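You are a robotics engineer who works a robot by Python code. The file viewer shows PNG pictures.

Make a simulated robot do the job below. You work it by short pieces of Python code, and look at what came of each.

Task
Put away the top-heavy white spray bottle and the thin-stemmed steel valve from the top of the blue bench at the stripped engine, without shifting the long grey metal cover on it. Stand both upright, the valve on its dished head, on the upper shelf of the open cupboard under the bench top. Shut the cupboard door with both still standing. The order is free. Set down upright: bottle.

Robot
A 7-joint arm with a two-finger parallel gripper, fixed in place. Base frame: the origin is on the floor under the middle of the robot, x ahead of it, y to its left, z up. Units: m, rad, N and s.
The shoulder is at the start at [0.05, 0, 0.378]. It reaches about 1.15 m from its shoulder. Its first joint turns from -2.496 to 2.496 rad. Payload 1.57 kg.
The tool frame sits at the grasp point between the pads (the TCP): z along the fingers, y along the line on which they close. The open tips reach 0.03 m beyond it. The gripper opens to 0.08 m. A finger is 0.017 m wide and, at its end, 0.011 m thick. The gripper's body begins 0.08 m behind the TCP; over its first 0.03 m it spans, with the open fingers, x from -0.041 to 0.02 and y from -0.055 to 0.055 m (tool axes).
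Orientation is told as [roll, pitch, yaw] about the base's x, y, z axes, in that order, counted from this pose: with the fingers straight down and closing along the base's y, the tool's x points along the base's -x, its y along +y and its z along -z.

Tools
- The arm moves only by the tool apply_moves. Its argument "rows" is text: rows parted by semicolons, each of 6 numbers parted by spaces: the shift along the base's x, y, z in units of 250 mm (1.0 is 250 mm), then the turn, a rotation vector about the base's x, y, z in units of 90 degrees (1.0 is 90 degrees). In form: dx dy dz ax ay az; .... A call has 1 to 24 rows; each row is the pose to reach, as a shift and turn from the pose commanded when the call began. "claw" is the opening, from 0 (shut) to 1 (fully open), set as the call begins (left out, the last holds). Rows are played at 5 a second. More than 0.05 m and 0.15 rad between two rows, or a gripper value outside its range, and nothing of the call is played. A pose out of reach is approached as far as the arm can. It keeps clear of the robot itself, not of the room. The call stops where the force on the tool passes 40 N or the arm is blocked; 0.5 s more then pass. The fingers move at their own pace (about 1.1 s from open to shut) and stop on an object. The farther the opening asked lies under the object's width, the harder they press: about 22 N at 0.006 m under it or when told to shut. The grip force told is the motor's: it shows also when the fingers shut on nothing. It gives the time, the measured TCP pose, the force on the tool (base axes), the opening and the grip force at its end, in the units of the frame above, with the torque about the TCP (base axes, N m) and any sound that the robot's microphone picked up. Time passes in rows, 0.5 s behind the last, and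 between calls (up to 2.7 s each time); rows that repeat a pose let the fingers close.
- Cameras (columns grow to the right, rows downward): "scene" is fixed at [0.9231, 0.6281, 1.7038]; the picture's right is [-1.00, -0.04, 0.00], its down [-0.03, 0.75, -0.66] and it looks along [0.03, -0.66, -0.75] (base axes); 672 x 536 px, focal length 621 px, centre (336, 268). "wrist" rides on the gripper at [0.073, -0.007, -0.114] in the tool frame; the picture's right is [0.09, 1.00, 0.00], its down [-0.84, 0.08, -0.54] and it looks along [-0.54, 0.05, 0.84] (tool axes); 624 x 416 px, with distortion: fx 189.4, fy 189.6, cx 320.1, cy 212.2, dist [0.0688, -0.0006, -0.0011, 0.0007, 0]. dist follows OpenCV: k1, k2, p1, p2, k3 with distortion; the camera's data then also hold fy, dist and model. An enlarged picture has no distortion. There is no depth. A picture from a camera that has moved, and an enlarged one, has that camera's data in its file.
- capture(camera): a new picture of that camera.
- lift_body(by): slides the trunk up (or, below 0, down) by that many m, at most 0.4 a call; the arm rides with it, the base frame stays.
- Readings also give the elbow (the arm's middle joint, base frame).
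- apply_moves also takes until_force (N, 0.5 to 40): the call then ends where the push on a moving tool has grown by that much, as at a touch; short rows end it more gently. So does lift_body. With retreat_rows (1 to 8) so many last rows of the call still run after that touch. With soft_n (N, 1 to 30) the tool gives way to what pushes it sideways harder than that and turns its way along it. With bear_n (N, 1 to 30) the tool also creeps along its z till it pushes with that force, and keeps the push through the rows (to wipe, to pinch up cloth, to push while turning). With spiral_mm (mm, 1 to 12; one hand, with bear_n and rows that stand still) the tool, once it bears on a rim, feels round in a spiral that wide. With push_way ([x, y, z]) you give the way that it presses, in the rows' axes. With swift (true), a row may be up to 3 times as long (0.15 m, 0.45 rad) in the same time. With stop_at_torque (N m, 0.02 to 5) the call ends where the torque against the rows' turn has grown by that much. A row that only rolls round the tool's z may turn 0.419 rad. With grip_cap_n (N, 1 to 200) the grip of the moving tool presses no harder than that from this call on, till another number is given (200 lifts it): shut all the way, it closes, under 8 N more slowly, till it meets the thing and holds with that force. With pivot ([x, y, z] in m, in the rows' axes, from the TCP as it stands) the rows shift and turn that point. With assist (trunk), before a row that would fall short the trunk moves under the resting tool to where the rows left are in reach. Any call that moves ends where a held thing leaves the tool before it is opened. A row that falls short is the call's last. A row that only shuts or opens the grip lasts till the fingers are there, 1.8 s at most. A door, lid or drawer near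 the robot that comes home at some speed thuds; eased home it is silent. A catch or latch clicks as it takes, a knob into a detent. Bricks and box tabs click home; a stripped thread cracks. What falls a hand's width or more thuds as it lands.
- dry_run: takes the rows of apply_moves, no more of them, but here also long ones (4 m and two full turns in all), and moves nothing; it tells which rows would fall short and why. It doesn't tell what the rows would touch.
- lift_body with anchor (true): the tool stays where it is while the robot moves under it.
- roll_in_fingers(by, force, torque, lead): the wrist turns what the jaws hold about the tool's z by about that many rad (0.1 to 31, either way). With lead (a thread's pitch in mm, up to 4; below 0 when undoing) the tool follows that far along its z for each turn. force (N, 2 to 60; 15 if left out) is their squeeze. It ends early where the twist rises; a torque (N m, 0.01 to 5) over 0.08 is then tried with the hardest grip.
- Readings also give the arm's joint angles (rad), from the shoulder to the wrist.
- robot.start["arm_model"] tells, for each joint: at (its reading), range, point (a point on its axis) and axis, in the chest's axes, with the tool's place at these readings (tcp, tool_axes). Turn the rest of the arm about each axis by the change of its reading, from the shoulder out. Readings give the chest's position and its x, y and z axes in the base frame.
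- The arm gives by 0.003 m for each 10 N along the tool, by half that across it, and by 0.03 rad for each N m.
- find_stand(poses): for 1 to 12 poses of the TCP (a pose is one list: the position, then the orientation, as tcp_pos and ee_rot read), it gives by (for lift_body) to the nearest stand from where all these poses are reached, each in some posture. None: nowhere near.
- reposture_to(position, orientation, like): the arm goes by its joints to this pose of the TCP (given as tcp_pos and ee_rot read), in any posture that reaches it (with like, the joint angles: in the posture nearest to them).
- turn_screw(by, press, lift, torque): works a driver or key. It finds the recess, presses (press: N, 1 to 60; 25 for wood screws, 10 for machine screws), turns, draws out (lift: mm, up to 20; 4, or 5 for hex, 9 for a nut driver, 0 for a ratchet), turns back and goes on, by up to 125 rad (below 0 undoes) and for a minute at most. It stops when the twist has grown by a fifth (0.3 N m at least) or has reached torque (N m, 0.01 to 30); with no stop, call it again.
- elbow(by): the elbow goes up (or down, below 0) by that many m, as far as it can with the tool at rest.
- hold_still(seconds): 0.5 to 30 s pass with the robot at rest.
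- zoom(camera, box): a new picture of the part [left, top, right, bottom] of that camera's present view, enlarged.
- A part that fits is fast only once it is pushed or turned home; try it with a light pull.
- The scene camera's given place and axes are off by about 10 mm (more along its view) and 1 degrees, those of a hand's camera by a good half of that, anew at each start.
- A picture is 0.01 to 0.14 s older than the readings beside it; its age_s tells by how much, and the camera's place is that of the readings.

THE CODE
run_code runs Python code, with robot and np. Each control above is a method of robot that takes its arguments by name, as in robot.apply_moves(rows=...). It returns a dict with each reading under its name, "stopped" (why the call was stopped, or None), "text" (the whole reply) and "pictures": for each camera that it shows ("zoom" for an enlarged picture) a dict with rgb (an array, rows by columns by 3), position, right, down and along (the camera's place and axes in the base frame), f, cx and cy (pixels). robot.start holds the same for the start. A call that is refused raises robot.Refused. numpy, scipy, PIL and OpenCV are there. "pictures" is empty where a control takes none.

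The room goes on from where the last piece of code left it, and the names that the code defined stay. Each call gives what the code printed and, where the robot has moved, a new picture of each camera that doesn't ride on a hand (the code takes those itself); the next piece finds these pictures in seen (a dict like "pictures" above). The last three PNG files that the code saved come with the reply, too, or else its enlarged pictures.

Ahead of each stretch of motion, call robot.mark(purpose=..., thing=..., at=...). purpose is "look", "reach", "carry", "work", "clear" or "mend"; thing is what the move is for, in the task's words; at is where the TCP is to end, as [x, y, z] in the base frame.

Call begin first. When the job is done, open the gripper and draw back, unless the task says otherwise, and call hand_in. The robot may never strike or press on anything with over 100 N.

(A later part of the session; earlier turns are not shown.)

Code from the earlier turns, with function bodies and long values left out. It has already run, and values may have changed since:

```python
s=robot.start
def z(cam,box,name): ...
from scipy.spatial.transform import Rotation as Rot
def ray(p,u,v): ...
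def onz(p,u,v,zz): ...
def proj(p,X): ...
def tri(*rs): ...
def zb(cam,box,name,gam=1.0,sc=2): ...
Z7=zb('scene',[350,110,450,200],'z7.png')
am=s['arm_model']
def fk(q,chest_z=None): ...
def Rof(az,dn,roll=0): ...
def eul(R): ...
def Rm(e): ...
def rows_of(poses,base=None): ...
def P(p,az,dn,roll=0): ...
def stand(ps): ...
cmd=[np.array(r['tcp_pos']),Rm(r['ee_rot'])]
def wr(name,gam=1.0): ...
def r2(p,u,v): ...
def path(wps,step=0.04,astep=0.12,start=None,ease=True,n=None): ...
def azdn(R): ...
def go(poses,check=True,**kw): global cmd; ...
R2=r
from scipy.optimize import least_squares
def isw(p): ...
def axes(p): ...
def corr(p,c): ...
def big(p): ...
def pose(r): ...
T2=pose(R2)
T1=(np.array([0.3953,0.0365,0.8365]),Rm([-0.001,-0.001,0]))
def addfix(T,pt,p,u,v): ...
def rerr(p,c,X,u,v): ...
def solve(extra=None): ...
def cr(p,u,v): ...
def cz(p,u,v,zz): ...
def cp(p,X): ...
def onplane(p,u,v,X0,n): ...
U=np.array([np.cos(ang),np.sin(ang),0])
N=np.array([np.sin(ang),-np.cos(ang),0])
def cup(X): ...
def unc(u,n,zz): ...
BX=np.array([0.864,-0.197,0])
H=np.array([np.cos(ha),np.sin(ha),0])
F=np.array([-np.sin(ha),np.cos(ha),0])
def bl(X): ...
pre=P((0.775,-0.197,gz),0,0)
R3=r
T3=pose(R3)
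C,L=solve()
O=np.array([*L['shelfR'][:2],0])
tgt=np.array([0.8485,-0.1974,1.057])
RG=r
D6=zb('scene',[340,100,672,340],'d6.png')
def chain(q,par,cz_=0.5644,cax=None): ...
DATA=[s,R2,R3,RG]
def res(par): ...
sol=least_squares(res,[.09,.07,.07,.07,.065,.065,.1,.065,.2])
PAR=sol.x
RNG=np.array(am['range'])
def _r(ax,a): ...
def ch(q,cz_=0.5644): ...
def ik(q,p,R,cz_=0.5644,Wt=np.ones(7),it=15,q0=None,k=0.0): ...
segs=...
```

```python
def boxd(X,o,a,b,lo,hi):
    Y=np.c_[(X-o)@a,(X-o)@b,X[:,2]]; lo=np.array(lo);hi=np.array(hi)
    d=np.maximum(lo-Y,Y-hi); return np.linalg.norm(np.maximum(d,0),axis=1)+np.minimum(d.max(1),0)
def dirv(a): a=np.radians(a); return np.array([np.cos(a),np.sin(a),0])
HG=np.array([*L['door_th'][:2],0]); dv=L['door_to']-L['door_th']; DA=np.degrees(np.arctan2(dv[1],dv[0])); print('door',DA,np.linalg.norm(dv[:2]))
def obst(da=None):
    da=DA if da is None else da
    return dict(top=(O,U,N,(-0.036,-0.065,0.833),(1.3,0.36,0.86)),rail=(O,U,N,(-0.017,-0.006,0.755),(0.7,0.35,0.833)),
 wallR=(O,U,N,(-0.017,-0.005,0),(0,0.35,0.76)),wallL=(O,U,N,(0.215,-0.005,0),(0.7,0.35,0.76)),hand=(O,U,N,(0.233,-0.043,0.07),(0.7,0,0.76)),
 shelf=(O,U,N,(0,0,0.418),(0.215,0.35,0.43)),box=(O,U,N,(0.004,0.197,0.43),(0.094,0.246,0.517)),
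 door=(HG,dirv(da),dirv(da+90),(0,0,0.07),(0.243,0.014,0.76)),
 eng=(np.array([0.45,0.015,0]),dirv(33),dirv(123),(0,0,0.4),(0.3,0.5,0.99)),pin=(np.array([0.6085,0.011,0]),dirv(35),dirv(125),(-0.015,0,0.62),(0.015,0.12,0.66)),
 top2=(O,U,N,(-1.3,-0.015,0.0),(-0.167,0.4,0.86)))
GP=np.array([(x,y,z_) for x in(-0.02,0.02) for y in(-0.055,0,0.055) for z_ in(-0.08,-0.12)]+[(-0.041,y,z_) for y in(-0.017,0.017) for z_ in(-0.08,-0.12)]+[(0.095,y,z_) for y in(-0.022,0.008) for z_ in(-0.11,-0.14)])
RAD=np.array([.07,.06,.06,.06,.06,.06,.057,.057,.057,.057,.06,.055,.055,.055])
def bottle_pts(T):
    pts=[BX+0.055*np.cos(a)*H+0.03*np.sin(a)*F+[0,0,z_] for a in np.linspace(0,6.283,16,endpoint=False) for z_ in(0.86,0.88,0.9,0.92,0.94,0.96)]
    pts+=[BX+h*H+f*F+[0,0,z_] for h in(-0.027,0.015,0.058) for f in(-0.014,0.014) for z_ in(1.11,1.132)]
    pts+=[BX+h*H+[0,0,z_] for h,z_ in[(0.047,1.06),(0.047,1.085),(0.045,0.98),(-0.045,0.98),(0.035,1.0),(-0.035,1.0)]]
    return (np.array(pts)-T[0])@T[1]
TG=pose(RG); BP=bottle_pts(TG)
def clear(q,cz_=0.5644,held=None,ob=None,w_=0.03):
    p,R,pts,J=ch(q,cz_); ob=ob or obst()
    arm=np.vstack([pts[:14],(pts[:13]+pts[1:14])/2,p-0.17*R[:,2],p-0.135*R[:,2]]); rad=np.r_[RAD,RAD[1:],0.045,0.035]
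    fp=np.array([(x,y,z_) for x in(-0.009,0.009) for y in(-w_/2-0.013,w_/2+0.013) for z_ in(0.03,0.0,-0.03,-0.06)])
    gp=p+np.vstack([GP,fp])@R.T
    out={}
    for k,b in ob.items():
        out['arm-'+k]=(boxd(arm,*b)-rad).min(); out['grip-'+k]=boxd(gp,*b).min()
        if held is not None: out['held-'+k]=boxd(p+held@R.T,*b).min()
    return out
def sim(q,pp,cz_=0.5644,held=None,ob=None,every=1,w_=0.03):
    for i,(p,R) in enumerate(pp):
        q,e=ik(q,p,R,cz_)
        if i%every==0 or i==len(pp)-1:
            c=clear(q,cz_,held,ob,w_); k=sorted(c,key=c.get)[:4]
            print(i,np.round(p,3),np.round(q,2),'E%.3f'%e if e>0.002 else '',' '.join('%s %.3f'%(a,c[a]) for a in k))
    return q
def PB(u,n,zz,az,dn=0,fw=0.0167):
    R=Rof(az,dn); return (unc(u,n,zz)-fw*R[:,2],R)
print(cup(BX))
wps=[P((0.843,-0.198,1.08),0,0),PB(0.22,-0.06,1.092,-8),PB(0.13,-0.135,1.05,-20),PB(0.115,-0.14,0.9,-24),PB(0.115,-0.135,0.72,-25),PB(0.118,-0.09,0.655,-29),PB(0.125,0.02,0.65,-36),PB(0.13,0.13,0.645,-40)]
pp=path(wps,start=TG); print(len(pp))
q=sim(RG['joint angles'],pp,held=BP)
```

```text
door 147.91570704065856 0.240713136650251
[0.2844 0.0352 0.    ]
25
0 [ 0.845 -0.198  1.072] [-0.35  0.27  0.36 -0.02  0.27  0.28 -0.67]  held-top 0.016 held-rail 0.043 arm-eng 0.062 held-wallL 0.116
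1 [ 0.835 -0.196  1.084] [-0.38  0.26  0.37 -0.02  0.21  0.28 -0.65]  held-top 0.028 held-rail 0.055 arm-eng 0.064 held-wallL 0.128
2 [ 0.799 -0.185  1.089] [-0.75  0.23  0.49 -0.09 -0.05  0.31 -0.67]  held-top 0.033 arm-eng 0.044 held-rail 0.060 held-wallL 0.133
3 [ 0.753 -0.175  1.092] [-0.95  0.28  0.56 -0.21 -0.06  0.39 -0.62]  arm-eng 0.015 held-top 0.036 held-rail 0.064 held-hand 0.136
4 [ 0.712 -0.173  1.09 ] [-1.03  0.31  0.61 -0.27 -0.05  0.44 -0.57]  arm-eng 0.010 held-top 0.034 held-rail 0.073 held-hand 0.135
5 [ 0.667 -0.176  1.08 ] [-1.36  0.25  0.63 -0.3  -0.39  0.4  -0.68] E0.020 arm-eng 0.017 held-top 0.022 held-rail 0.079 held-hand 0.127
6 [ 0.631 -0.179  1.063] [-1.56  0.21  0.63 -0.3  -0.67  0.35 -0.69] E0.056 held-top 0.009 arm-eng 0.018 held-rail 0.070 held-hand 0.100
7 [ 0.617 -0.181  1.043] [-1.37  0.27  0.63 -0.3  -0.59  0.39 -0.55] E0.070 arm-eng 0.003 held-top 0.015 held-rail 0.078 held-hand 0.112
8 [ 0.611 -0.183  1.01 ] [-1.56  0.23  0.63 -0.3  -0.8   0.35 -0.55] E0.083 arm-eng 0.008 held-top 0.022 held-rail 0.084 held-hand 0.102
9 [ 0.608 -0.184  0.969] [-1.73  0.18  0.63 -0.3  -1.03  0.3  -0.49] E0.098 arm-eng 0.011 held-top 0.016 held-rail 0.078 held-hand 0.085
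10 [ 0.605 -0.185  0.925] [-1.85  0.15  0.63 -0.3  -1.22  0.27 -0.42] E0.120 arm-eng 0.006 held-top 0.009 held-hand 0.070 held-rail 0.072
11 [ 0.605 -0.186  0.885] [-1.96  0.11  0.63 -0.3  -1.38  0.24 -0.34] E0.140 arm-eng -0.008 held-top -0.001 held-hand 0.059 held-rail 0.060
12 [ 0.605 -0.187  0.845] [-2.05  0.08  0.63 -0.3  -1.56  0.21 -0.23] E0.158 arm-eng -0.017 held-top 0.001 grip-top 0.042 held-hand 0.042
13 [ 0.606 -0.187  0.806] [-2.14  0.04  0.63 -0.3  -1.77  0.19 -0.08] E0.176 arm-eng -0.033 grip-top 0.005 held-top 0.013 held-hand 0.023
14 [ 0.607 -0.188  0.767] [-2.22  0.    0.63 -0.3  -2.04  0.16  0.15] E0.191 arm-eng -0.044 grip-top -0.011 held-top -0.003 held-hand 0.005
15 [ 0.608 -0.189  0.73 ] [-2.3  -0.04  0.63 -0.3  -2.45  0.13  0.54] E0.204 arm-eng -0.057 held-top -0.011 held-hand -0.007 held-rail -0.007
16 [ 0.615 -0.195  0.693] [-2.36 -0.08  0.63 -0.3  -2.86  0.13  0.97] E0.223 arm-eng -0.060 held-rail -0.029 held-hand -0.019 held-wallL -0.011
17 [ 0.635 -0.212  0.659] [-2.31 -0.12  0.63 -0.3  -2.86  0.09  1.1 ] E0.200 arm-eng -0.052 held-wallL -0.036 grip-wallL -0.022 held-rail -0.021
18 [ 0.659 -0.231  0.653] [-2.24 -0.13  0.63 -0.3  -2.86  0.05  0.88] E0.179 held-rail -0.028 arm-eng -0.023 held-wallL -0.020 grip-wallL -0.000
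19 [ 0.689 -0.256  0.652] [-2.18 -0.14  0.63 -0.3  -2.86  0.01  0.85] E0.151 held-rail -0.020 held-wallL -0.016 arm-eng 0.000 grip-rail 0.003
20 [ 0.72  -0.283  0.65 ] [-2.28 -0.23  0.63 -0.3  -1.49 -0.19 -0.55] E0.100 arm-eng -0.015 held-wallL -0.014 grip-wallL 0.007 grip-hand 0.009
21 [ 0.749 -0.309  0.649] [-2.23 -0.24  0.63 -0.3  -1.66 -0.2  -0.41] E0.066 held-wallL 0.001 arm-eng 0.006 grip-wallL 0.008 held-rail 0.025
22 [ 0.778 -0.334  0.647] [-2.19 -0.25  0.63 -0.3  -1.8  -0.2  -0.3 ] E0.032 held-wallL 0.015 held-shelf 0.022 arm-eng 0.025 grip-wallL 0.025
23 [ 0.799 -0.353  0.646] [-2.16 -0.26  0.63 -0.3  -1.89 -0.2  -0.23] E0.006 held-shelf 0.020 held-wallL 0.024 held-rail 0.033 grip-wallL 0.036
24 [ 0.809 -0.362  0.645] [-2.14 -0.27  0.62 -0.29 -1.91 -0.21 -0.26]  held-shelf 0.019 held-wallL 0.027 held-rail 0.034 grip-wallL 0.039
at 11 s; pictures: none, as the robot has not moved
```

```python
def selfm(q,p,R,j3,cz_=0.5644):
    f=lambda x:(lambda a:np.r_[a[0]-p,0.3*Rot.from_matrix(R@a[1].T).as_rotvec(),x[2]-j3])(ch(x,cz_))
    s_=least_squares(f,np.clip(q,RNG[:,0]+1e-4,RNG[:,1]-1e-4),bounds=(RNG[:,0],RNG[:,1])); return s_.x,s_.cost
lift=P((0.843,-0.198,1.083),0,0)
q=np.array(RG['joint angles'])
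for p,R in path([lift],start=TG,step=0.01): q,e=ik(q,p,R)
ql=q.copy(); print(ql,ch(ql)[2][9])
for j3 in np.arange(0.35,-0.3,-0.05):
    q,c=selfm(q,*lift,j3); cc=clear(q); print(np.round(q,2),round(c,6),ch(q)[2][9],round(cc['arm-eng'],3))
qa,_=selfm(np.array([0.3,0,0,0.4,0,0,0]),*PB(0.13,-0.135,1.07,-20),0.0); print(qa,_)
for t in np.linspace(0,1,11):
    qq=ql+(qa-ql)*t; p,R,_,_=ch(qq); c=clear(qq,held=BP); k=sorted(c,key=c.get)[:3]
    print(np.round(p,3),np.round(azdn(R),1),' '.join('%s %.3f'%(a,c[a]) for a in k))
st=PB(0.13,-0.135,1.07,-20)
pp=path(wps[3:],start=st); q=sim(qa,pp,held=BP)
```

```text
[-0.2962  0.2728  0.3361 -0.0245  0.2786  0.283  -0.6368] [ 0.4071 -0.1021  0.9533]
[-0.32  0.3   0.35 -0.06  0.3   0.31 -0.61] 1e-06 [ 0.4178 -0.0979  0.9399] 0.054
[-0.17  0.37  0.3  -0.15  0.41  0.37 -0.46] 0.0 [ 0.4476 -0.1105  0.9053] 0.046
[-0.06  0.4   0.25 -0.18  0.44  0.39 -0.37] 0.0 [ 0.4574 -0.1238  0.8922] 0.054
[ 0.04  0.41  0.2  -0.2   0.45  0.4  -0.31] 0.0 [ 0.4625 -0.1351  0.8849] 0.064
[ 0.13  0.42  0.15 -0.22  0.45  0.41 -0.26] 0.0 [ 0.465  -0.1446  0.8805] 0.075
[ 0.22  0.43  0.1  -0.22  0.44  0.41 -0.22] 0.0 [ 0.4658 -0.1528  0.8781] 0.085
[ 0.3   0.43  0.05 -0.23  0.42  0.41 -0.18] 0.0 [ 0.4651 -0.16    0.877 ] 0.096
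[ 0.38  0.43  0.   -0.23  0.41  0.4  -0.15] 0.0 [ 0.4631 -0.1664  0.8771] 0.107
[ 0.47  0.43 -0.05 -0.22  0.4   0.4  -0.13] 0.0 [ 0.4597 -0.1722  0.8784] 0.117
[ 0.55  0.43 -0.1  -0.22  0.39  0.39 -0.1 ] 0.0 [ 0.4547 -0.1776  0.881 ] 0.126
[ 0.64  0.42 -0.15 -0.2   0.39  0.37 -0.08] 0.0 [ 0.4478 -0.1826  0.8854] 0.136
[ 0.73  0.4  -0.2  -0.19  0.4   0.35 -0.06] 0.0 [ 0.4384 -0.187   0.8922] 0.144
[ 0.83  0.38 -0.25 -0.16  0.44  0.33 -0.05] 0.0 [ 0.4252 -0.1898  0.9033] 0.146
[ 0.2674 -0.039   0.      0.4265 -1.7887  0.0279  1.7894] 2.773669113031535e-21
[ 0.843 -0.198  1.083] [ 0.  0. -0.] held-top 0.027 held-rail 0.054 arm-eng 0.065
[ 0.834 -0.223  1.073] [-5.7  4.2  5.9] held-top 0.014 held-rail 0.041 arm-eng 0.079
[ 0.816 -0.242  1.073] [-11.3   6.7   9.4] held-top 0.012 held-rail 0.039 arm-eng 0.089
[ 0.794 -0.255  1.081] [-16.5   7.1  11. ] held-top 0.020 held-rail 0.047 arm-eng 0.101
[ 0.769 -0.261  1.095] [-20.9   5.8  11.4] held-top 0.034 held-rail 0.061 arm-eng 0.112
[ 0.742 -0.259  1.112] [-23.9   3.1  10.9] held-top 0.050 held-rail 0.078 arm-eng 0.123
[ 0.716 -0.249  1.126] [-25.3  -0.1   9.7] held-top 0.065 held-rail 0.093 arm-eng 0.127
[ 0.691 -0.233  1.133] [-25.   -2.9   7.7] held-top 0.073 held-rail 0.105 arm-eng 0.124
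[ 0.667 -0.212  1.128] [-23.4  -4.2   5.2] held-top 0.069 held-rail 0.108 arm-eng 0.117
[ 0.644 -0.193  1.108] [-21.4  -3.4   2.4] held-top 0.054 held-rail 0.104 arm-eng 0.107
[ 0.619 -0.18   1.07 ] [-20.   0.  -0.] held-top 0.042 arm-eng 0.094 held-rail 0.107
0 [ 0.617 -0.181  1.057] [ 0.14 -0.05  0.1   0.44 -1.96  0.09  1.77]  held-top 0.040 arm-eng 0.087 held-rail 0.103 grip-eng 0.134
1 [ 0.614 -0.182  1.029] [ 0.05 -0.06  0.19  0.47 -2.18  0.15  1.83]  held-top 0.041 arm-eng 0.075 held-rail 0.100 held-hand 0.119
2 [ 0.61  -0.183  0.991] [ 0.02 -0.07  0.28  0.5  -2.38  0.21  1.88]  held-top 0.043 arm-eng 0.068 held-rail 0.102 held-hand 0.104
3 [ 0.607 -0.185  0.953] [ 0.04 -0.07  0.35  0.54 -2.54  0.25  1.92]  held-top 0.043 arm-eng 0.067 grip-top 0.099 held-hand 0.101
4 [ 0.605 -0.186  0.916] [ 0.1  -0.06  0.42  0.57 -2.68  0.29  1.95]  held-top 0.045 arm-eng 0.066 grip-top 0.070 held-door 0.101
5 [ 0.605 -0.187  0.878] [ 0.17 -0.05  0.47  0.6  -2.83  0.33  1.99]  grip-top 0.053 arm-eng 0.066 held-top 0.067 held-door 0.100
6 [ 0.605 -0.187  0.839] [ 0.22 -0.02  0.08  0.62 -2.86  0.3   2.79]  grip-top 0.052 held-top 0.058 arm-eng 0.064 grip-door 0.097
7 [ 0.606 -0.188  0.8  ] [ 0.2  -0.   -0.01  0.64 -2.86  0.33  3.  ] E0.004 held-top 0.047 grip-top 0.057 arm-eng 0.061 grip-door 0.082
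8 [ 0.607 -0.188  0.762] [ 0.2   0.02  0.    0.65 -2.86  0.36  3.  ] E0.012 held-top 0.037 arm-eng 0.059 grip-top 0.073 grip-door 0.083
9 [ 0.608 -0.189  0.726] [ 0.2   0.05  0.02  0.65 -2.86  0.39  3.  ] E0.023 held-top 0.035 arm-eng 0.055 held-hand 0.076 held-rail 0.084
10 [ 0.617 -0.196  0.688] [ 0.19  0.09  0.03  0.65 -2.86  0.43  3.  ] E0.025 arm-eng 0.053 held-hand 0.061 held-top 0.065 held-rail 0.069
11 [ 0.637 -0.213  0.658] [ 0.2   0.13  0.05  0.65 -2.86  0.48  3.  ] E0.008 arm-eng 0.053 held-rail 0.060 held-hand 0.062 held-shelf 0.070
12 [ 0.661 -0.233  0.653] [ 0.22  0.15  0.05  0.62 -2.86  0.47  3.  ]  held-rail 0.038 held-shelf 0.043 held-wallL 0.053 held-hand 0.056
13 [ 0.691 -0.258  0.652] [ 0.22  0.18  0.05  0.58 -2.82  0.44  2.97]  held-shelf 0.026 held-rail 0.027 held-wallL 0.036 held-hand 0.051
14 [ 0.722 -0.284  0.65 ] [ 0.23  0.2   0.05  0.54 -2.79  0.41  2.94]  held-shelf 0.024 held-rail 0.028 held-wallL 0.031 held-hand 0.054
15 [ 0.75  -0.309  0.649] [ 0.24  0.23  0.04  0.49 -2.76  0.39  2.91]  held-shelf 0.023 held-wallL 0.029 held-rail 0.030 grip-wallL 0.059
16 [ 0.778 -0.335  0.647] [ 0.26  0.26  0.04  0.45 -2.73  0.36  2.87]  held-shelf 0.021 held-wallL 0.028 held-rail 0.032 grip-wallL 0.043
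17 [ 0.799 -0.354  0.646] [ 0.27  0.28  0.04  0.41 -2.71  0.33  2.84]  held-shelf 0.020 held-wallL 0.027 held-rail 0.033 grip-wallL 0.040
18 [ 0.809 -0.362  0.645] [ 0.27  0.29  0.04  0.4  -2.7   0.32  2.82]  held-shelf 0.019 held-wallL 0.027 held-rail 0.034 grip-wallL 0.039
at 11 s; pictures: none, as the robot has not moved
```

```python
def elbow_up(q,by,cz_=0.5644,show=False):
    q=np.array(q,float); p,R,pts,J=ch(q,cz_); z0=pts[9,2]; last=z0
    for i in range(400):
        _,_,pts,J=ch(q,cz_); nv=np.linalg.svd(J)[2][-1]
        if (ch(q+1e-3*nv,cz_)[2][9,2]-pts[9,2])*by<0: nv=-nv
        q2,_=ik(q+0.02*nv,p,R,cz_,it=3); z1=ch(q2,cz_)[2][9,2]
        if (z1-last)*np.sign(by)<1e-5: break
        q=q2; last=z1
        if show and i%6==0: print(np.round(q,2),ch(q,cz_)[2][9],round(clear(q,cz_)['arm-eng'],3))
        if abs(z1-z0)>=abs(by): break
    return q
qe=elbow_up(ql,0.2,show=True); print(qe,ch(qe)[2][9])
for by in [0.05,0.2]:
    qe=elbow_up(ql,by)
    w1=[PB(0.22,-0.06,1.092,-12),PB(0.125,-0.138,1.06,-18)]
    pp=path(w1,start=lift); q=sim(qe,pp,held=BP)
    st=(pp[-1][0]-[0,0,0.15],pp[-1][1])
    w2=[PB(0.12,-0.138,0.74,-19),PB(0.118,-0.10,0.66,-24),PB(0.125,0.02,0.65,-33),PB(0.13,0.13,0.645,-38)]
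    print('trunk down'); q=sim(q,path(w2,start=st),cz_=0.5644-0.15,held=BP); print({k:round(v,3) for k,v in clear(q,0.5644-0.15).items() if v<0.08})
```

```text
[-0.29  0.27  0.33 -0.01  0.27  0.27 -0.64] [ 0.4038 -0.1035  0.957 ] 0.068
[-0.21  0.24  0.29  0.04  0.29  0.24 -0.66] [ 0.39   -0.1123  0.973 ] 0.084
[-0.12  0.23  0.25  0.07  0.35  0.22 -0.67] [ 0.383  -0.118   0.9823] 0.091
[-0.03  0.23  0.21  0.09  0.42  0.2  -0.68] [ 0.3788 -0.1216  0.9886] 0.096
[ 0.05  0.22  0.17  0.1   0.49  0.19 -0.69] [ 0.376  -0.1238  0.9933] 0.098
[ 0.13  0.22  0.13  0.11  0.57  0.19 -0.7 ] [ 0.3741 -0.1251  0.9968] 0.1
[ 0.21  0.22  0.09  0.12  0.64  0.18 -0.71] [ 0.3729 -0.1259  0.9993] 0.102
[ 0.3   0.22  0.04  0.13  0.72  0.18 -0.72] [ 0.3722 -0.1264  1.0008] 0.102
[ 0.3637  0.2212  0.0062  0.1273  0.7835  0.18   -0.7175] [ 0.3719 -0.1267  1.0012]
0 [ 0.83  -0.193  1.086] [ 0.36  0.2  -0.    0.16  0.79  0.16 -0.73]  held-top 0.030 held-rail 0.057 arm-eng 0.099 held-wallL 0.130
1 [ 0.802 -0.183  1.09 ] [ 0.36  0.15 -0.02  0.21  0.79  0.12 -0.71]  held-top 0.034 held-rail 0.061 arm-eng 0.095 held-wallL 0.134
2 [ 0.765 -0.174  1.092] [ 0.37  0.1  -0.05  0.27  0.79  0.08 -0.68]  held-top 0.036 held-rail 0.063 arm-eng 0.097 held-hand 0.136
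3 [ 0.728 -0.172  1.092] [ 0.37  0.06 -0.06  0.31  0.8   0.06 -0.68]  held-top 0.036 held-rail 0.069 arm-eng 0.096 held-hand 0.136
4 [ 0.691 -0.172  1.087] [ 0.35  0.03 -0.05  0.35  0.8   0.04 -0.7 ]  held-top 0.031 held-rail 0.080 arm-eng 0.096 held-hand 0.134
5 [ 0.654 -0.175  1.076] [ 0.31 -0.01 -0.02  0.39  0.78  0.01 -0.74]  held-top 0.028 held-rail 0.092 arm-eng 0.095 held-hand 0.134
6 [ 0.626 -0.179  1.066] [ 0.28 -0.03  0.01  0.43  0.75 -0.01 -0.77]  held-top 0.037 arm-eng 0.097 held-rail 0.102 held-hand 0.139
7 [ 0.613 -0.182  1.06 ] [ 0.27 -0.05  0.03  0.44  0.73 -0.03 -0.79]  held-top 0.043 arm-eng 0.099 held-rail 0.107 grip-eng 0.136
trunk down
0 [ 0.612 -0.182  0.896] [ 0.24 -0.05  0.06  0.45  0.7  -0.05 -0.81]  held-top 0.054 grip-top 0.056 arm-eng 0.082 held-hand 0.097
1 [ 0.611 -0.182  0.867] [ 0.19 -0.06  0.12  0.48  0.63 -0.09 -0.86]  grip-top 0.050 held-top 0.070 arm-eng 0.083 held-hand 0.099
2 [ 0.61  -0.183  0.83 ] [ 0.16 -0.06  0.21  0.51  0.52 -0.15 -0.89]  grip-top 0.050 held-top 0.059 arm-eng 0.083 grip-door 0.087
3 [ 0.61  -0.184  0.793] [ 0.17 -0.06  0.28  0.54  0.41 -0.19 -0.92]  held-top 0.053 grip-top 0.059 grip-door 0.072 arm-door 0.075
4 [ 0.609 -0.185  0.757] [ 0.2  -0.05  0.34  0.57  0.3  -0.23 -0.93]  held-top 0.052 grip-door 0.070 arm-door 0.071 arm-eng 0.083
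5 [ 0.611 -0.188  0.72 ] [ 0.25 -0.04  0.4   0.6   0.19 -0.28 -0.93]  held-top 0.060 grip-door 0.070 arm-door 0.071 arm-eng 0.082
6 [ 0.622 -0.199  0.68 ] [ 0.27 -0.    0.43  0.61  0.09 -0.32 -0.92]  arm-door 0.067 grip-door 0.070 held-hand 0.079 arm-eng 0.082
7 [ 0.637 -0.214  0.659] [ 0.25  0.02  0.44  0.61  0.07 -0.34 -0.91]  arm-door 0.063 held-hand 0.067 held-rail 0.068 grip-door 0.070
8 [ 0.661 -0.235  0.655] [ 0.19  0.04  0.43  0.58  0.1  -0.35 -0.92]  held-rail 0.039 held-shelf 0.044 held-wallL 0.053 held-hand 0.057
9 [ 0.692 -0.261  0.652] [ 0.11  0.07  0.43  0.53  0.14 -0.34 -0.92]  held-shelf 0.026 held-rail 0.026 held-wallL 0.036 arm-door 0.051
10 [ 0.723 -0.287  0.65 ] [ 0.04  0.1   0.43  0.48  0.18 -0.32 -0.92]  held-shelf 0.024 held-rail 0.029 held-wallL 0.030 arm-door 0.039
11 [ 0.751 -0.311  0.648] [-0.02  0.13  0.42  0.44  0.21 -0.3  -0.91]  held-shelf 0.022 arm-door 0.023 held-wallL 0.029 held-rail 0.031
12 [ 0.779 -0.336  0.646] [-0.07  0.16  0.42  0.39  0.25 -0.27 -0.9 ]  arm-door 0.014 held-shelf 0.020 held-wallL 0.027 held-rail 0.032
13 [ 0.799 -0.354  0.645] [-0.1   0.19  0.41  0.34  0.28 -0.24 -0.89]  arm-door 0.014 held-shelf 0.019 held-wallL 0.026 held-rail 0.033
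14 [ 0.809 -0.363  0.645] [-0.11  0.2   0.41  0.32  0.3  -0.23 -0.89]  arm-door 0.014 held-shelf 0.019 held-wallL 0.026 held-rail 0.034
{'arm-rail': np.float64(0.076), 'grip-rail': np.float64(0.069), 'arm-wallR': np.float64(0.074), 'grip-wallR': np.float64(0.059), 'arm-wallL': np.float64(0.07), 'grip-wallL': np.float64(0.042), 'grip-hand': np.float64(0.065), 'arm-door': np.float64(0.014), 'grip-door': np.float64(0.07)}
0 [ 0.83  -0.193  1.086] [ 0.36  0.2  -0.    0.16  0.79  0.16 -0.73]  held-top 0.030 held-rail 0.057 arm-eng 0.099 held-wallL 0.130
1 [ 0.802 -0.183  1.09 ] [ 0.36  0.15 -0.02  0.21  0.79  0.12 -0.71]  held-top 0.034 held-rail 0.061 arm-eng 0.095 held-wallL 0.134
2 [ 0.765 -0.174  1.092] [ 0.37  0.1  -0.05  0.27  0.79  0.08 -0.68]  held-top 0.036 held-rail 0.063 arm-eng 0.097 held-hand 0.136
3 [ 0.728 -0.172  1.092] [ 0.37  0.06 -0.06  0.31  0.8   0.06 -0.68]  held-top 0.036 held-rail 0.069 arm-eng 0.096 held-hand 0.136
4 [ 0.691 -0.172  1.087] [ 0.35  0.03 -0.05  0.35  0.8   0.04 -0.7 ]  held-top 0.031 held-rail 0.080 arm-eng 0.096 held-hand 0.134
5 [ 0.654 -0.175  1.076] [ 0.31 -0.01 -0.02  0.39  0.78  0.01 -0.74]  held-top 0.028 held-rail 0.092 arm-eng 0.095 held-hand 0.134
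6 [ 0.626 -0.179  1.066] [ 0.28 -0.03  0.01  0.43  0.75 -0.01 -0.77]  held-top 0.037 arm-eng 0.097 held-rail 0.102 held-hand 0.139
7 [ 0.613 -0.182  1.06 ] [ 0.27 -0.05  0.03  0.44  0.73 -0.03 -0.79]  held-top 0.043 arm-eng 0.099 held-rail 0.107 grip-eng 0.136
trunk down
0 [ 0.612 -0.182  0.896] [ 0.24 -0.05  0.06  0.45  0.7  -0.05 -0.81]  held-top 0.054 grip-top 0.056 arm-eng 0.082 held-hand 0.097
1 [ 0.611 -0.182  0.867] [ 0.19 -0.06  0.12  0.48  0.63 -0.09 -0.86]  grip-top 0.050 held-top 0.070 arm-eng 0.083 held-hand 0.099
2 [ 0.61  -0.183  0.83 ] [ 0.16 -0.06  0.21  0.51  0.52 -0.15 -0.89]  grip-top 0.050 held-top 0.059 arm-eng 0.083 grip-door 0.087
3 [ 0.61  -0.184  0.793] [ 0.17 -0.06  0.28  0.54  0.41 -0.19 -0.92]  held-top 0.053 grip-top 0.059 grip-door 0.072 arm-door 0.075
4 [ 0.609 -0.185  0.757] [ 0.2  -0.05  0.34  0.57  0.3  -0.23 -0.93]  held-top 0.052 grip-door 0.070 arm-door 0.071 arm-eng 0.083
5 [ 0.611 -0.188  0.72 ] [ 0.25 -0.04  0.4   0.6   0.19 -0.28 -0.93]  held-top 0.060 grip-door 0.070 arm-door 0.071 arm-eng 0.082
6 [ 0.622 -0.199  0.68 ] [ 0.27 -0.    0.43  0.61  0.09 -0.32 -0.92]  arm-door 0.067 grip-door 0.070 held-hand 0.079 arm-eng 0.082
7 [ 0.637 -0.214  0.659] [ 0.25  0.02  0.44  0.61  0.07 -0.34 -0.91]  arm-door 0.063 held-hand 0.067 held-rail 0.068 grip-door 0.070
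8 [ 0.661 -0.235  0.655] [ 0.19  0.04  0.43  0.58  0.1  -0.35 -0.92]  held-rail 0.039 held-shelf 0.044 held-wallL 0.053 held-hand 0.057
9 [ 0.692 -0.261  0.652] [ 0.11  0.07  0.43  0.53  0.14 -0.34 -0.92]  held-shelf 0.026 held-rail 0.026 held-wallL 0.036 arm-door 0.051
10 [ 0.723 -0.287  0.65 ] [ 0.04  0.1   0.43  0.48  0.18 -0.32 -0.92]  held-shelf 0.024 held-rail 0.029 held-wallL 0.030 arm-door 0.039
11 [ 0.751 -0.311  0.648] [-0.02  0.13  0.42  0.44  0.21 -0.3  -0.91]  held-shelf 0.022 arm-door 0.023 held-wallL 0.029 held-rail 0.031
12 [ 0.779 -0.336  0.646] [-0.07  0.16  0.42  0.39  0.25 -0.27 -0.9 ]  arm-door 0.014 held-shelf 0.020 held-wallL 0.027 held-rail 0.032
13 [ 0.799 -0.354  0.645] [-0.1   0.19  0.41  0.34  0.28 -0.24 -0.89]  arm-door 0.014 held-shelf 0.019 held-wallL 0.026 held-rail 0.033
14 [ 0.809 -0.363  0.645] [-0.11  0.2   0.41  0.32  0.3  -0.23 -0.89]  arm-door 0.014 held-shelf 0.019 held-wallL 0.026 held-rail 0.034
{'arm-rail': np.float64(0.076), 'grip-rail': np.float64(0.069), 'arm-wallR': np.float64(0.074), 'grip-wallR': np.float64(0.059), 'arm-wallL': np.float64(0.07), 'grip-wallL': np.float64(0.042), 'grip-hand': np.float64(0.065), 'arm-door': np.float64(0.014), 'grip-door': np.float64(0.07)}
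at 11 s; pictures: none, as the robot has not moved
```

```python
robot.mark(purpose='carry',thing='white spray bottle',at=[0.808,-0.355,0.627])
r=go(path([lift],step=0.012))
if r and r['width']>0.02:
    r=robot.elbow(by=0.05); print(r['text'])
    print(np.array(r['tcp_pos'])-cmd[0])
D7=zb('wrist',[220,100,420,290],'d7.png')
D8=zb('scene',[340,80,560,290],'d8.png',sc=1)
```

```text
time_s: 12.1
tcp_pos: [0.8433, -0.1999, 1.0859]
ee_rot: [-0.25, -1.567, 0.248]
force: [0.5, 1.1, -7.0]
ft_torque: [0.01, 0.14, -0.02]
width: 0.0295
grasp_force: 22.2
joint angles: [-0.279, 0.271, 0.328, -0.026, 0.274, 0.29, -0.625]
elbow: [0.4102, -0.1036, 0.9585]
joints allow a turn about the tool's z of: [3.665, -2.967]
trunk travel left (down, up): [-0.198, 0.012]
chest position: [0.0027, 0.0005, 0.5644]
chest axes: [[1.0, 0.0, -0.0035], [0.0, 1.0, 0.0], [0.0035, 0.0, 1.0]]
stopped None err [ 0.0003 -0.0019  0.0029] [-0.0009  0.0037 -0.002 ] az,dn,roll [-0.11  0.21 -0.05]
time_s: 14.1
tcp_pos: [0.8432, -0.1994, 1.0838]
ee_rot: [-0.133, -1.565, 0.134]
force: [0.5, -0.5, -7.7]
ft_torque: [0.01, 0.11, -0.03]
width: 0.0295
grasp_force: 22.1
joint angles: [0.265, 0.218, 0.061, 0.12, 0.672, 0.188, -0.695]
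elbow: [0.3732, -0.1291, 0.9995]
trunk travel left (down, up): [-0.198, 0.012]
chest position: [0.0024, 0.0001, 0.563]
chest axes: [[1.0, 0.0002, -0.0033], [-0.0002, 1.0, 0.0003], [0.0033, -0.0003, 1.0]]
[ 0.0002 -0.0014  0.0008]
at 14 s; pictures: scene, d7.png, d8.png
```

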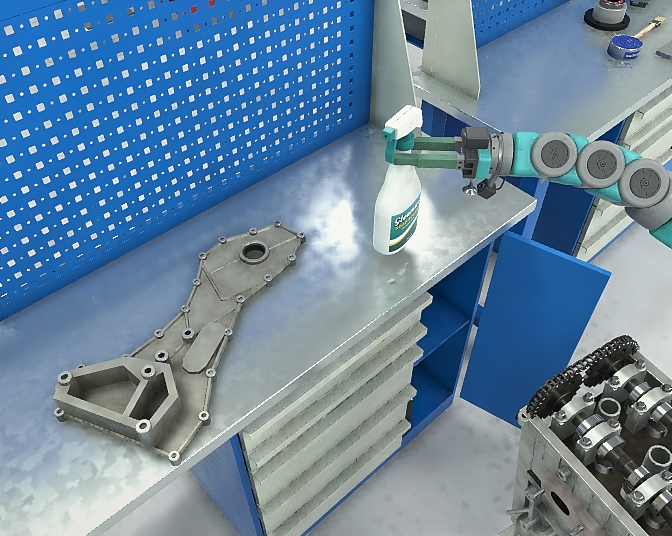

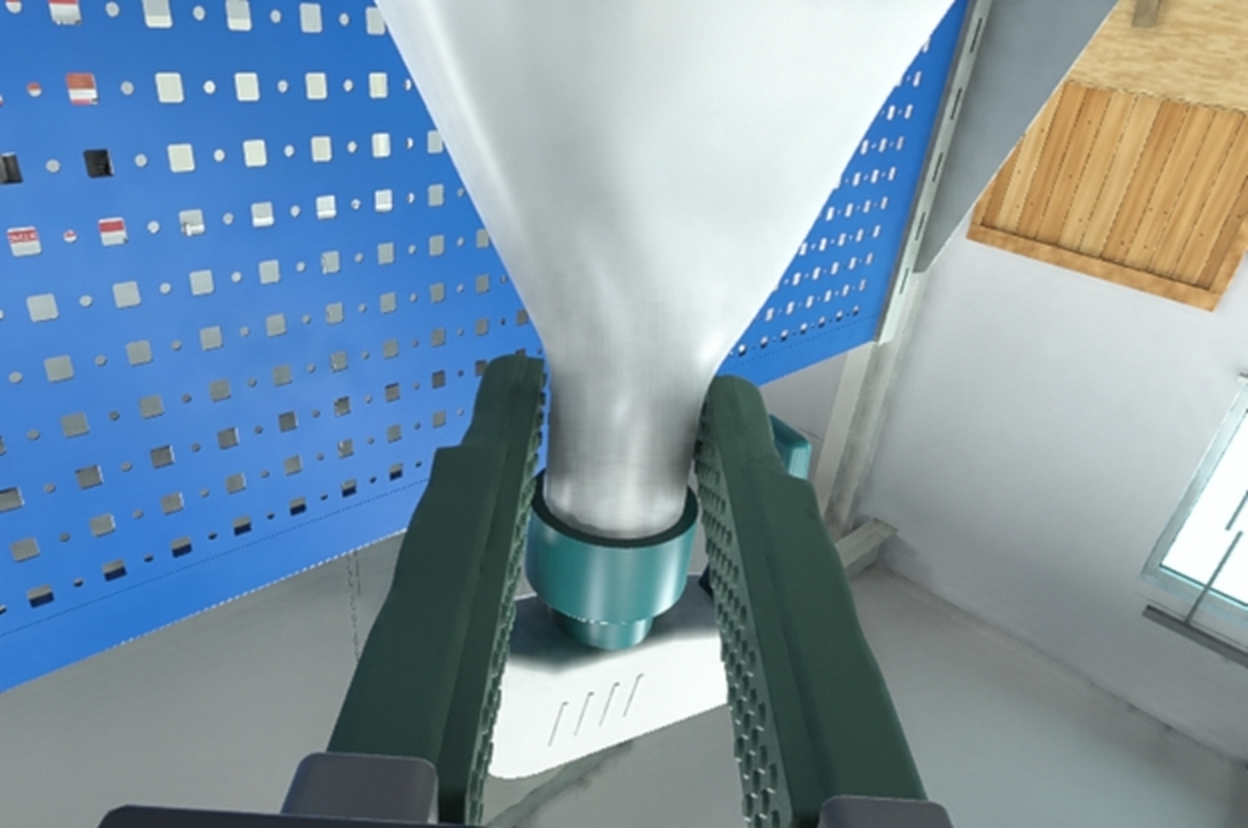

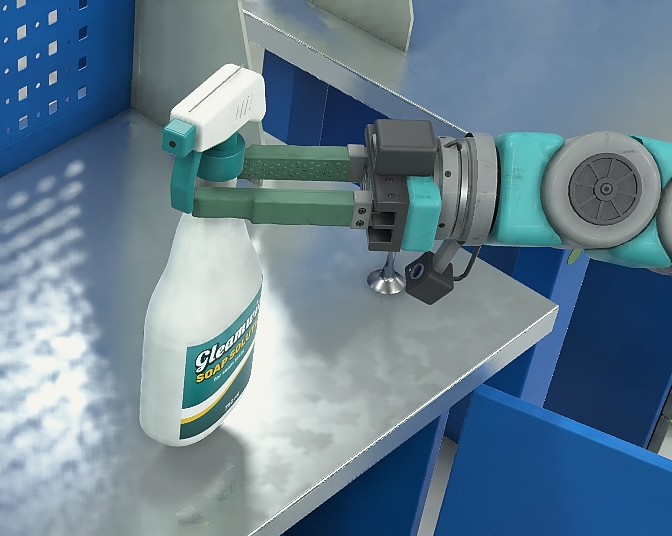

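```python
qn=np.array(r['joint angles'])
def simq(q,pp,cz_,held=None,ob=None,w_=0.03):
    m={}; E=0; qs=[]
    for p,R in pp:
        q,e=ik(q,p,R,cz_,it=8); E=max(E,e); qs.append(q)
        for k,v in clear(q,cz_,held,ob,w_).items(): m[k]=min(m.get(k,9),v)
    return q,m,E,np.array(qs)
def fmt(m,n=6): return ' '.join('%s %.3f'%(a,m[a]) for a in sorted(m,key=m.get)[:n])
for drop in [0.1,0.19]:
  for az1 in [-17,-22]:
    for azf in [-42,-48]:
        p1=path([PB(0.22,-0.06,1.092,-12),PB(0.128,-0.135,1.07,az1)],step=0.035)
        q,m1,E1,_=simq(qn,p1,0.5644,BP)
        st=(p1[-1][0]-[0,0,drop],p1[-1][1])
        w2=[PB(0.125,-0.135,0.74,az1-1),PB(0.118,-0.10,0.66,-26),PB(0.12,0.02,0.652,(azf*2-26)/3),PB(0.13,0.125,0.645,azf)]
        q,m,E,qs=simq(q,path(w2,start=st),0.5644-drop,BP)
        print(drop,az1,azf,np.round(q,2),'j4max %.2f E %.3f'%(qs[:,3].max(),max(E,E1)),fmt(m,7))
```

```text
0.1 -17 -42 [-0.14  0.22  0.42  0.34  0.29 -0.28 -0.84] j4max 0.64 E 0.000 held-shelf 0.019 arm-door 0.022 held-rail 0.024 held-wallL 0.027 grip-wallL 0.035 held-top 0.040 grip-top 0.046
0.1 -17 -48 [-0.22  0.24  0.42  0.32  0.44 -0.3  -0.94] j4max 0.64 E 0.000 held-shelf 0.019 grip-wallL 0.023 held-rail 0.024 held-wallL 0.029 arm-door 0.039 held-top 0.040 grip-hand 0.041
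0.1 -22 -42 [ 0.03  0.23  0.27  0.37  0.42 -0.28 -0.71] j4max 0.64 E 0.000 held-shelf 0.019 held-rail 0.024 held-wallL 0.027 grip-wallL 0.035 arm-door 0.035 held-top 0.039 grip-top 0.048
0.1 -22 -48 [-0.04  0.25  0.27  0.34  0.58 -0.31 -0.82] j4max 0.64 E 0.000 held-shelf 0.019 grip-wallL 0.023 held-rail 0.024 held-wallL 0.029 held-top 0.039 grip-hand 0.041 arm-wallL 0.045
0.19 -17 -42 [ 0.02  0.21  0.24  0.33  0.63 -0.23 -0.93] j4max 0.58 E 0.000 held-shelf 0.019 held-rail 0.024 held-wallL 0.027 grip-wallL 0.035 arm-door 0.043 grip-top 0.045 held-top 0.050
0.19 -17 -48 [-0.03  0.22  0.23  0.31  0.8  -0.26 -1.05] j4max 0.58 E 0.000 held-shelf 0.019 grip-wallL 0.023 held-rail 0.024 held-wallL 0.029 grip-hand 0.041 arm-wallL 0.045 grip-top 0.045
0.19 -22 -42 [ 0.15  0.21  0.13  0.34  0.72 -0.22 -0.83] j4max 0.58 E 0.000 held-shelf 0.019 held-rail 0.024 held-wallL 0.027 grip-wallL 0.035 held-top 0.046 grip-top 0.047 held-box 0.050
0.19 -22 -48 [ 0.1   0.23  0.12  0.32  0.91 -0.25 -0.98] j4max 0.58 E 0.000 held-shelf 0.019 grip-wallL 0.023 held-rail 0.024 held-wallL 0.029 grip-hand 0.041 arm-wallL 0.045 held-top 0.046
at 14 s; pictures: none, as the robot has not moved
```

```python
p1=path([PB(0.22,-0.06,1.092,-12),PB(0.128,-0.135,1.075,-20)],step=0.03)
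print(len(p1))
r=go(p1)
print(fmt(clear(r['joint angles'],0.5644,BP)),'| lowered:',fmt(clear(r['joint angles'],0.5644-0.1,BP)),'|',fmt(clear(r['joint angles'],0.5644-0.19,BP)))
D7=zb('wrist',[220,100,420,290],'d7.png',sc=1)
```

```text
10
time_s: 17.2
tcp_pos: [0.6172, -0.1813, 1.0786]
ee_rot: [-0.345, -1.566, 0.001]
force: [1.4, -0.5, -8.1]
ft_torque: [0.03, 0.12, -0.03]
width: 0.0293
grasp_force: 22.6
joint angles: [0.354, -0.04, -0.049, 0.415, 0.616, 0.012, -0.522]
elbow: [0.1513, -0.0132, 1.0746]
joints allow a turn about the tool's z of: [4.189, -4.363]
trunk travel left (down, up): [-0.198, 0.012]
chest position: [0.0015, 0.0002, 0.5636]
chest axes: [[1.0, 0.0, -0.0013], [0.0, 1.0, -0.0005], [0.0013, 0.0005, 1.0]]
stopped None err [-0.0002  0.0003  0.0036] [0.     0.0048 0.0051] az,dn,roll [-19.71   0.26  -0.09]
held-top 0.049 arm-eng 0.105 held-rail 0.113 grip-eng 0.146 held-hand 0.158 held-door 0.167 | lowered: held-top 0.041 arm-eng 0.075 held-hand 0.098 held-rail 0.100 held-door 0.112 held-wallL 0.120 | grip-top 0.053 held-top 0.054 arm-eng 0.075 held-hand 0.094 held-rail 0.100 held-door 0.108
at 17 s; pictures: scene, d7.png
```

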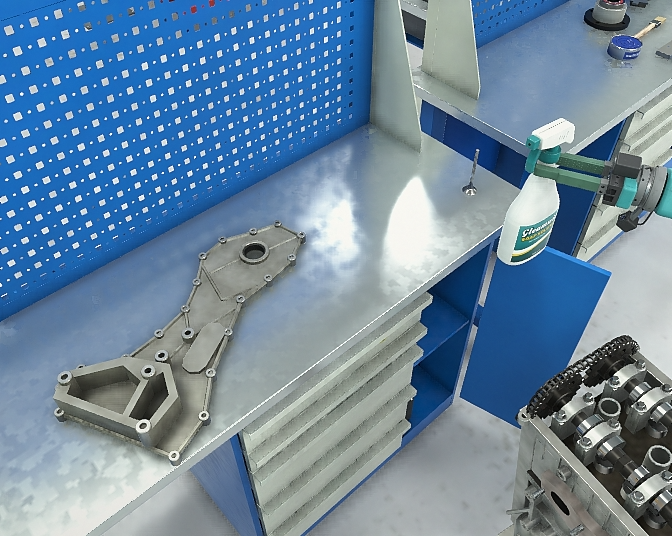

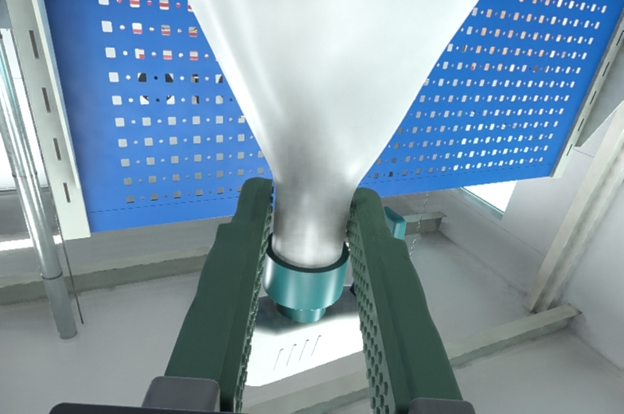

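```python
def trunk(by,**kw):
    global cmd
    r=robot.lift_body(by=by,**kw); print(r['text'])
    if not kw.get('anchor'): cmd=[cmd[0]+np.array([0,0,by]),cmd[1]]
    print('err',np.array(r['tcp_pos'])-cmd[0],r['stopped'])
    return r
r=trunk(-0.19)
CZ=r['chest position'][2]
w2=[PB(0.125,-0.135,0.75,-21),PB(0.118,-0.105,0.655,-25)]
w3=[PB(0.12,0.02,0.65,-36),PB(0.128,0.125,0.642,-41)]
p2=path(w2,step=0.032)
q,m,E,qs=simq(r['joint angles'],p2,CZ,BP); print(np.round(qs,2),E,fmt(m))
q_,m_,E_,qs=simq(q,path(w3,start=p2[-1]),CZ,BP); print(np.round(qs,2),E_,fmt(m_))
if not r['stopped'] and min(m.values())>0.03 and E<0.002 and abs(q[4])<1.5:
    r=go(p2)
    W4=wr('w4.png',0.8)
    E1=zb('scene',[400,200,672,430],'e1.png',0.8)
```

```text
time_s: 20.1
tcp_pos: [0.6158, -0.181, 0.8904]
ee_rot: [-1.309, -1.569, 0.963]
force: [-0.7, -0.5, -8.0]
ft_torque: [0.04, 0.12, -0.01]
width: 0.0293
grasp_force: 22.0
joint angles: [0.36, -0.04, -0.054, 0.415, 0.826, 0.012, -0.721]
elbow: [0.1519, -0.0091, 0.8841]
trunk travel left (down, up): [-0.008, 0.202]
chest position: [0.0003, -0.0006, 0.3722]
chest axes: [[1.0, 0.0, -0.0013], [0.0, 1.0, -0.0005], [0.0013, 0.0005, 1.0]]
err [-0.0016  0.0006  0.0054] None
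[[ 0.31 -0.04 -0.03  0.43  0.81 -0.01 -0.75]
 [ 0.25 -0.05  0.02  0.45  0.76 -0.05 -0.79]
 [ 0.19 -0.05  0.08  0.48  0.68 -0.1  -0.82]
 [ 0.16 -0.05  0.14  0.51  0.6  -0.14 -0.85]
 [ 0.15 -0.05  0.19  0.53  0.52 -0.18 -0.86]
 [ 0.15 -0.05  0.24  0.55  0.44 -0.22 -0.86]
 [ 0.17 -0.04  0.28  0.57  0.37 -0.25 -0.86]
 [ 0.18 -0.02  0.31  0.58  0.3  -0.28 -0.85]
 [ 0.2  -0.01  0.33  0.59  0.26 -0.3  -0.84]
 [ 0.2  -0.    0.34  0.59  0.24 -0.31 -0.83]] 5.128382227734191e-15 grip-top 0.047 held-top 0.047 held-hand 0.070 arm-door 0.071 arm-eng 0.071 grip-door 0.074
[[ 0.18  0.01  0.33  0.58  0.26 -0.32 -0.84]
 [ 0.14  0.03  0.32  0.55  0.3  -0.32 -0.85]
 [ 0.1   0.06  0.31  0.51  0.36 -0.31 -0.86]
 [ 0.06  0.09  0.3   0.47  0.4  -0.3  -0.87]
 [ 0.04  0.12  0.29  0.43  0.45 -0.28 -0.88]
 [ 0.01  0.16  0.28  0.38  0.5  -0.26 -0.9 ]
 [-0.    0.19  0.28  0.35  0.55 -0.24 -0.92]
 [-0.01  0.2   0.28  0.33  0.57 -0.23 -0.94]] 1.6177048894121265e-14 held-shelf 0.016 held-rail 0.026 held-wallL 0.029 arm-door 0.036 grip-wallL 0.039 held-box 0.050
time_s: 23.2
tcp_pos: [0.6318, -0.2085, 0.6577]
ee_rot: [1.449, -1.567, -1.881]
force: [0.8, 0.3, -7.5]
ft_torque: [0.03, 0.09, -0.02]
width: 0.0293
grasp_force: 22.3
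joint angles: [0.209, -0.009, 0.326, 0.59, 0.237, -0.307, -0.808]
elbow: [0.1932, -0.1448, 0.778]
joints allow a turn about the tool's z of: [4.363, -4.189]
trunk travel left (down, up): [-0.008, 0.202]
chest position: [0.0002, -0.0001, 0.371]
chest axes: [[1.0, 0.0, -0.0015], [0.0, 1.0, 0.0001], [0.0015, -0.0001, 1.0]]
stopped None err [-0.0003 -0.      0.0027] [ 0.0036 -0.0012  0.0043] az,dn,roll [-24.75   0.03   0.22]
at 23 s; pictures: scene, w4.png, e1.png
```

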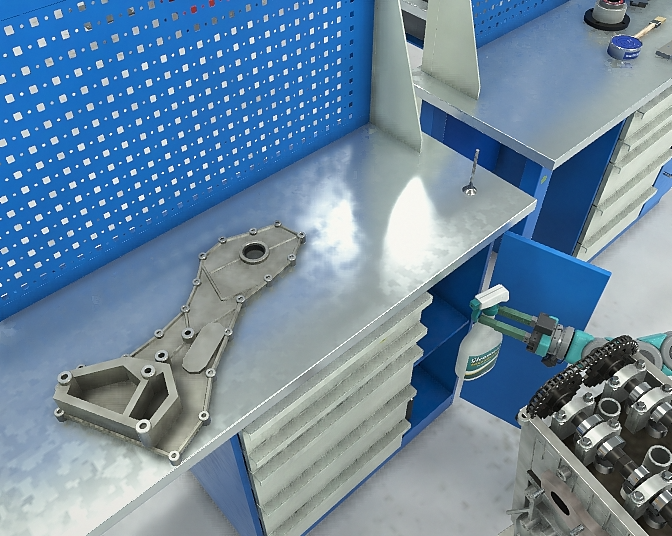

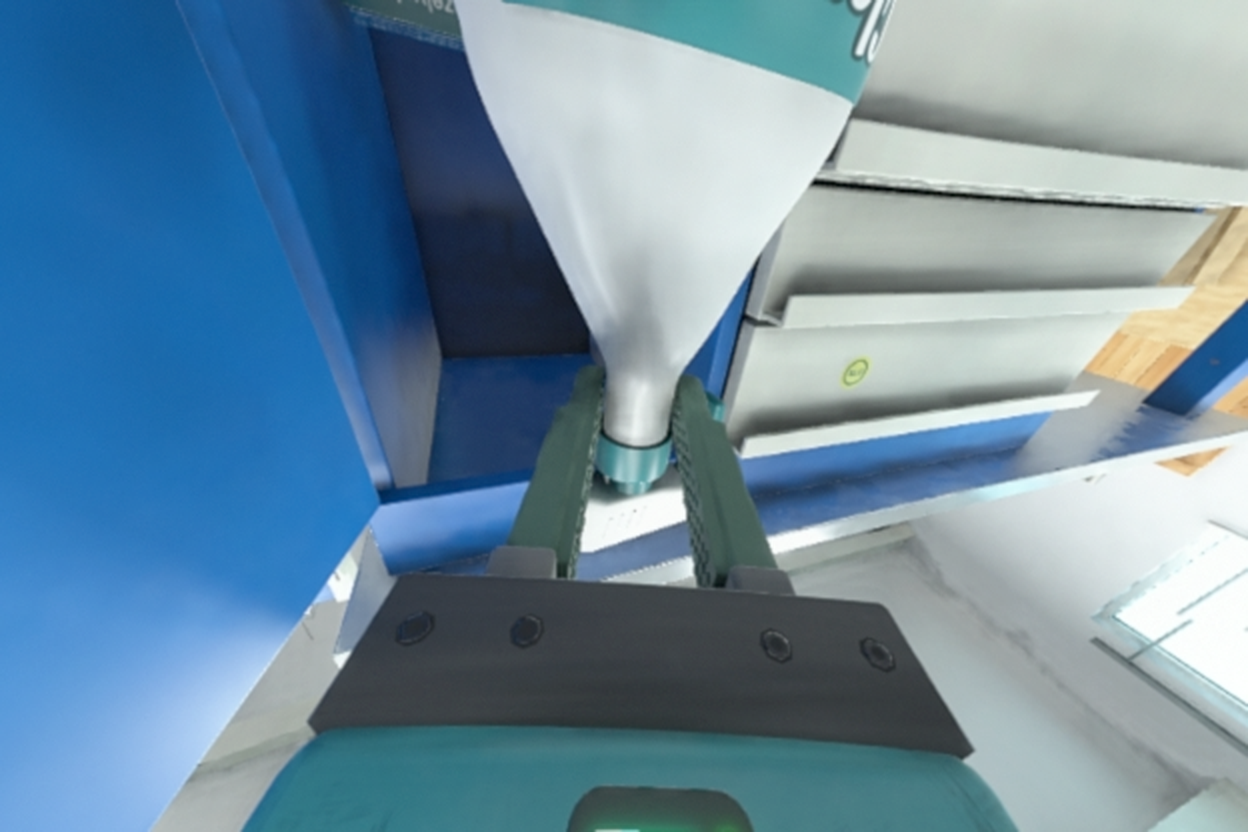

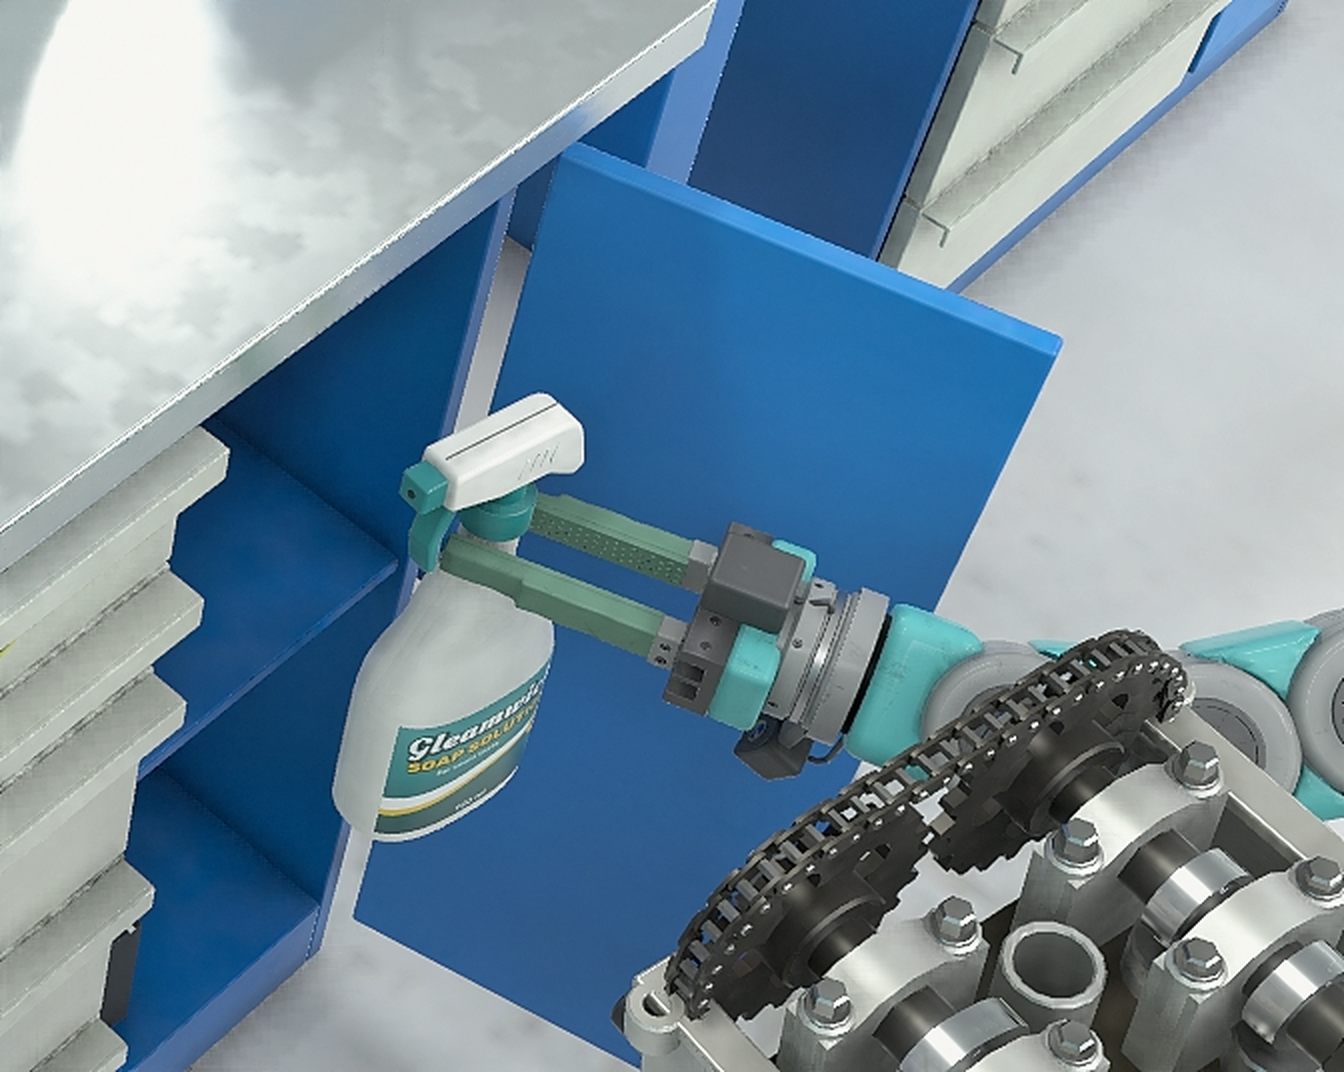

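```python
T4=pose(r)
def carried(X,T): return T[0]+T[1]@(TG[1].T@(np.array(X)-TG[0]))
noz=onplane(Z7,449,517,np.array([0.8635,-0.1974,0]),F)
print('ml',cp(E1,carried(L['ml'],T4)),'(468,800) nozzle',cp(E1,carried(noz,T4)),'(411,494)')
B4=big(W4)
for n in ['rail','h1','h2','h3']: print(n,cp(B4,L[n]))
print('top board',cup(onplane(B4,393,489,unc(0,-0.004,0),N)),cup(onplane(B4,530,470,unc(0,-0.004,0),N)),cup(onplane(B4,443,358,unc(0,0.344,0),N)))
```

```text
ml [459.25   792.9316] (468,800) nozzle [405.6149 490.3726] (411,494)
rail [359.8643 487.316 ]
h1 [740.9369 456.8577]
h2 [782.012  324.7813]
h3 [835.4546 164.1925]
top board [-0.0019 -0.004   0.7665] [ 0.0818 -0.004   0.7677] [0.0027 0.344  0.8252]
at 23 s; pictures: none, as the robot has not moved
```

```python
w3=[PB(0.12,0.02,0.648,-36),PB(0.128,0.125,0.635,-41)]
p3=path(w3,step=0.028); print(len(p3))
r=go(p3)
print(cup(r['tcp_pos']),fmt(clear(r['joint angles'],CZ,BP)))
W5=wr('w5.png',0.7)
E2=zb('scene',[400,200,672,430],'e2.png',0.7)
```

```text
11
time_s: 25.9
tcp_pos: [0.8025, -0.3606, 0.6382]
ee_rot: [0.89, -1.568, -1.6]
force: [0.3, 0.2, -8.5]
ft_torque: [0.07, 0.1, -0.02]
width: 0.0293
grasp_force: 22.0
joint angles: [0.026, 0.197, 0.26, 0.339, 0.557, -0.229, -0.897]
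elbow: [0.387, -0.1442, 0.7238]
joints allow a turn about the tool's z of: [4.363, -2.443]
trunk travel left (down, up): [-0.008, 0.202]
chest position: [0.0007, 0.0008, 0.3727]
chest axes: [[1.0, 0.0, -0.0032], [0.0, 1.0, 0.0006], [0.0032, -0.0006, 1.0]]
stopped None err [-0.0019 -0.0005  0.0032] [ 0.0028 -0.0001  0.0056] az,dn,roll [-40.68   0.1    0.12]
[0.1252 0.1074 0.6382] held-shelf 0.016 arm-door 0.034 held-wallL 0.034 held-rail 0.036 grip-wallL 0.044 held-box 0.051
at 26 s; pictures: scene, w5.png, e2.png
```

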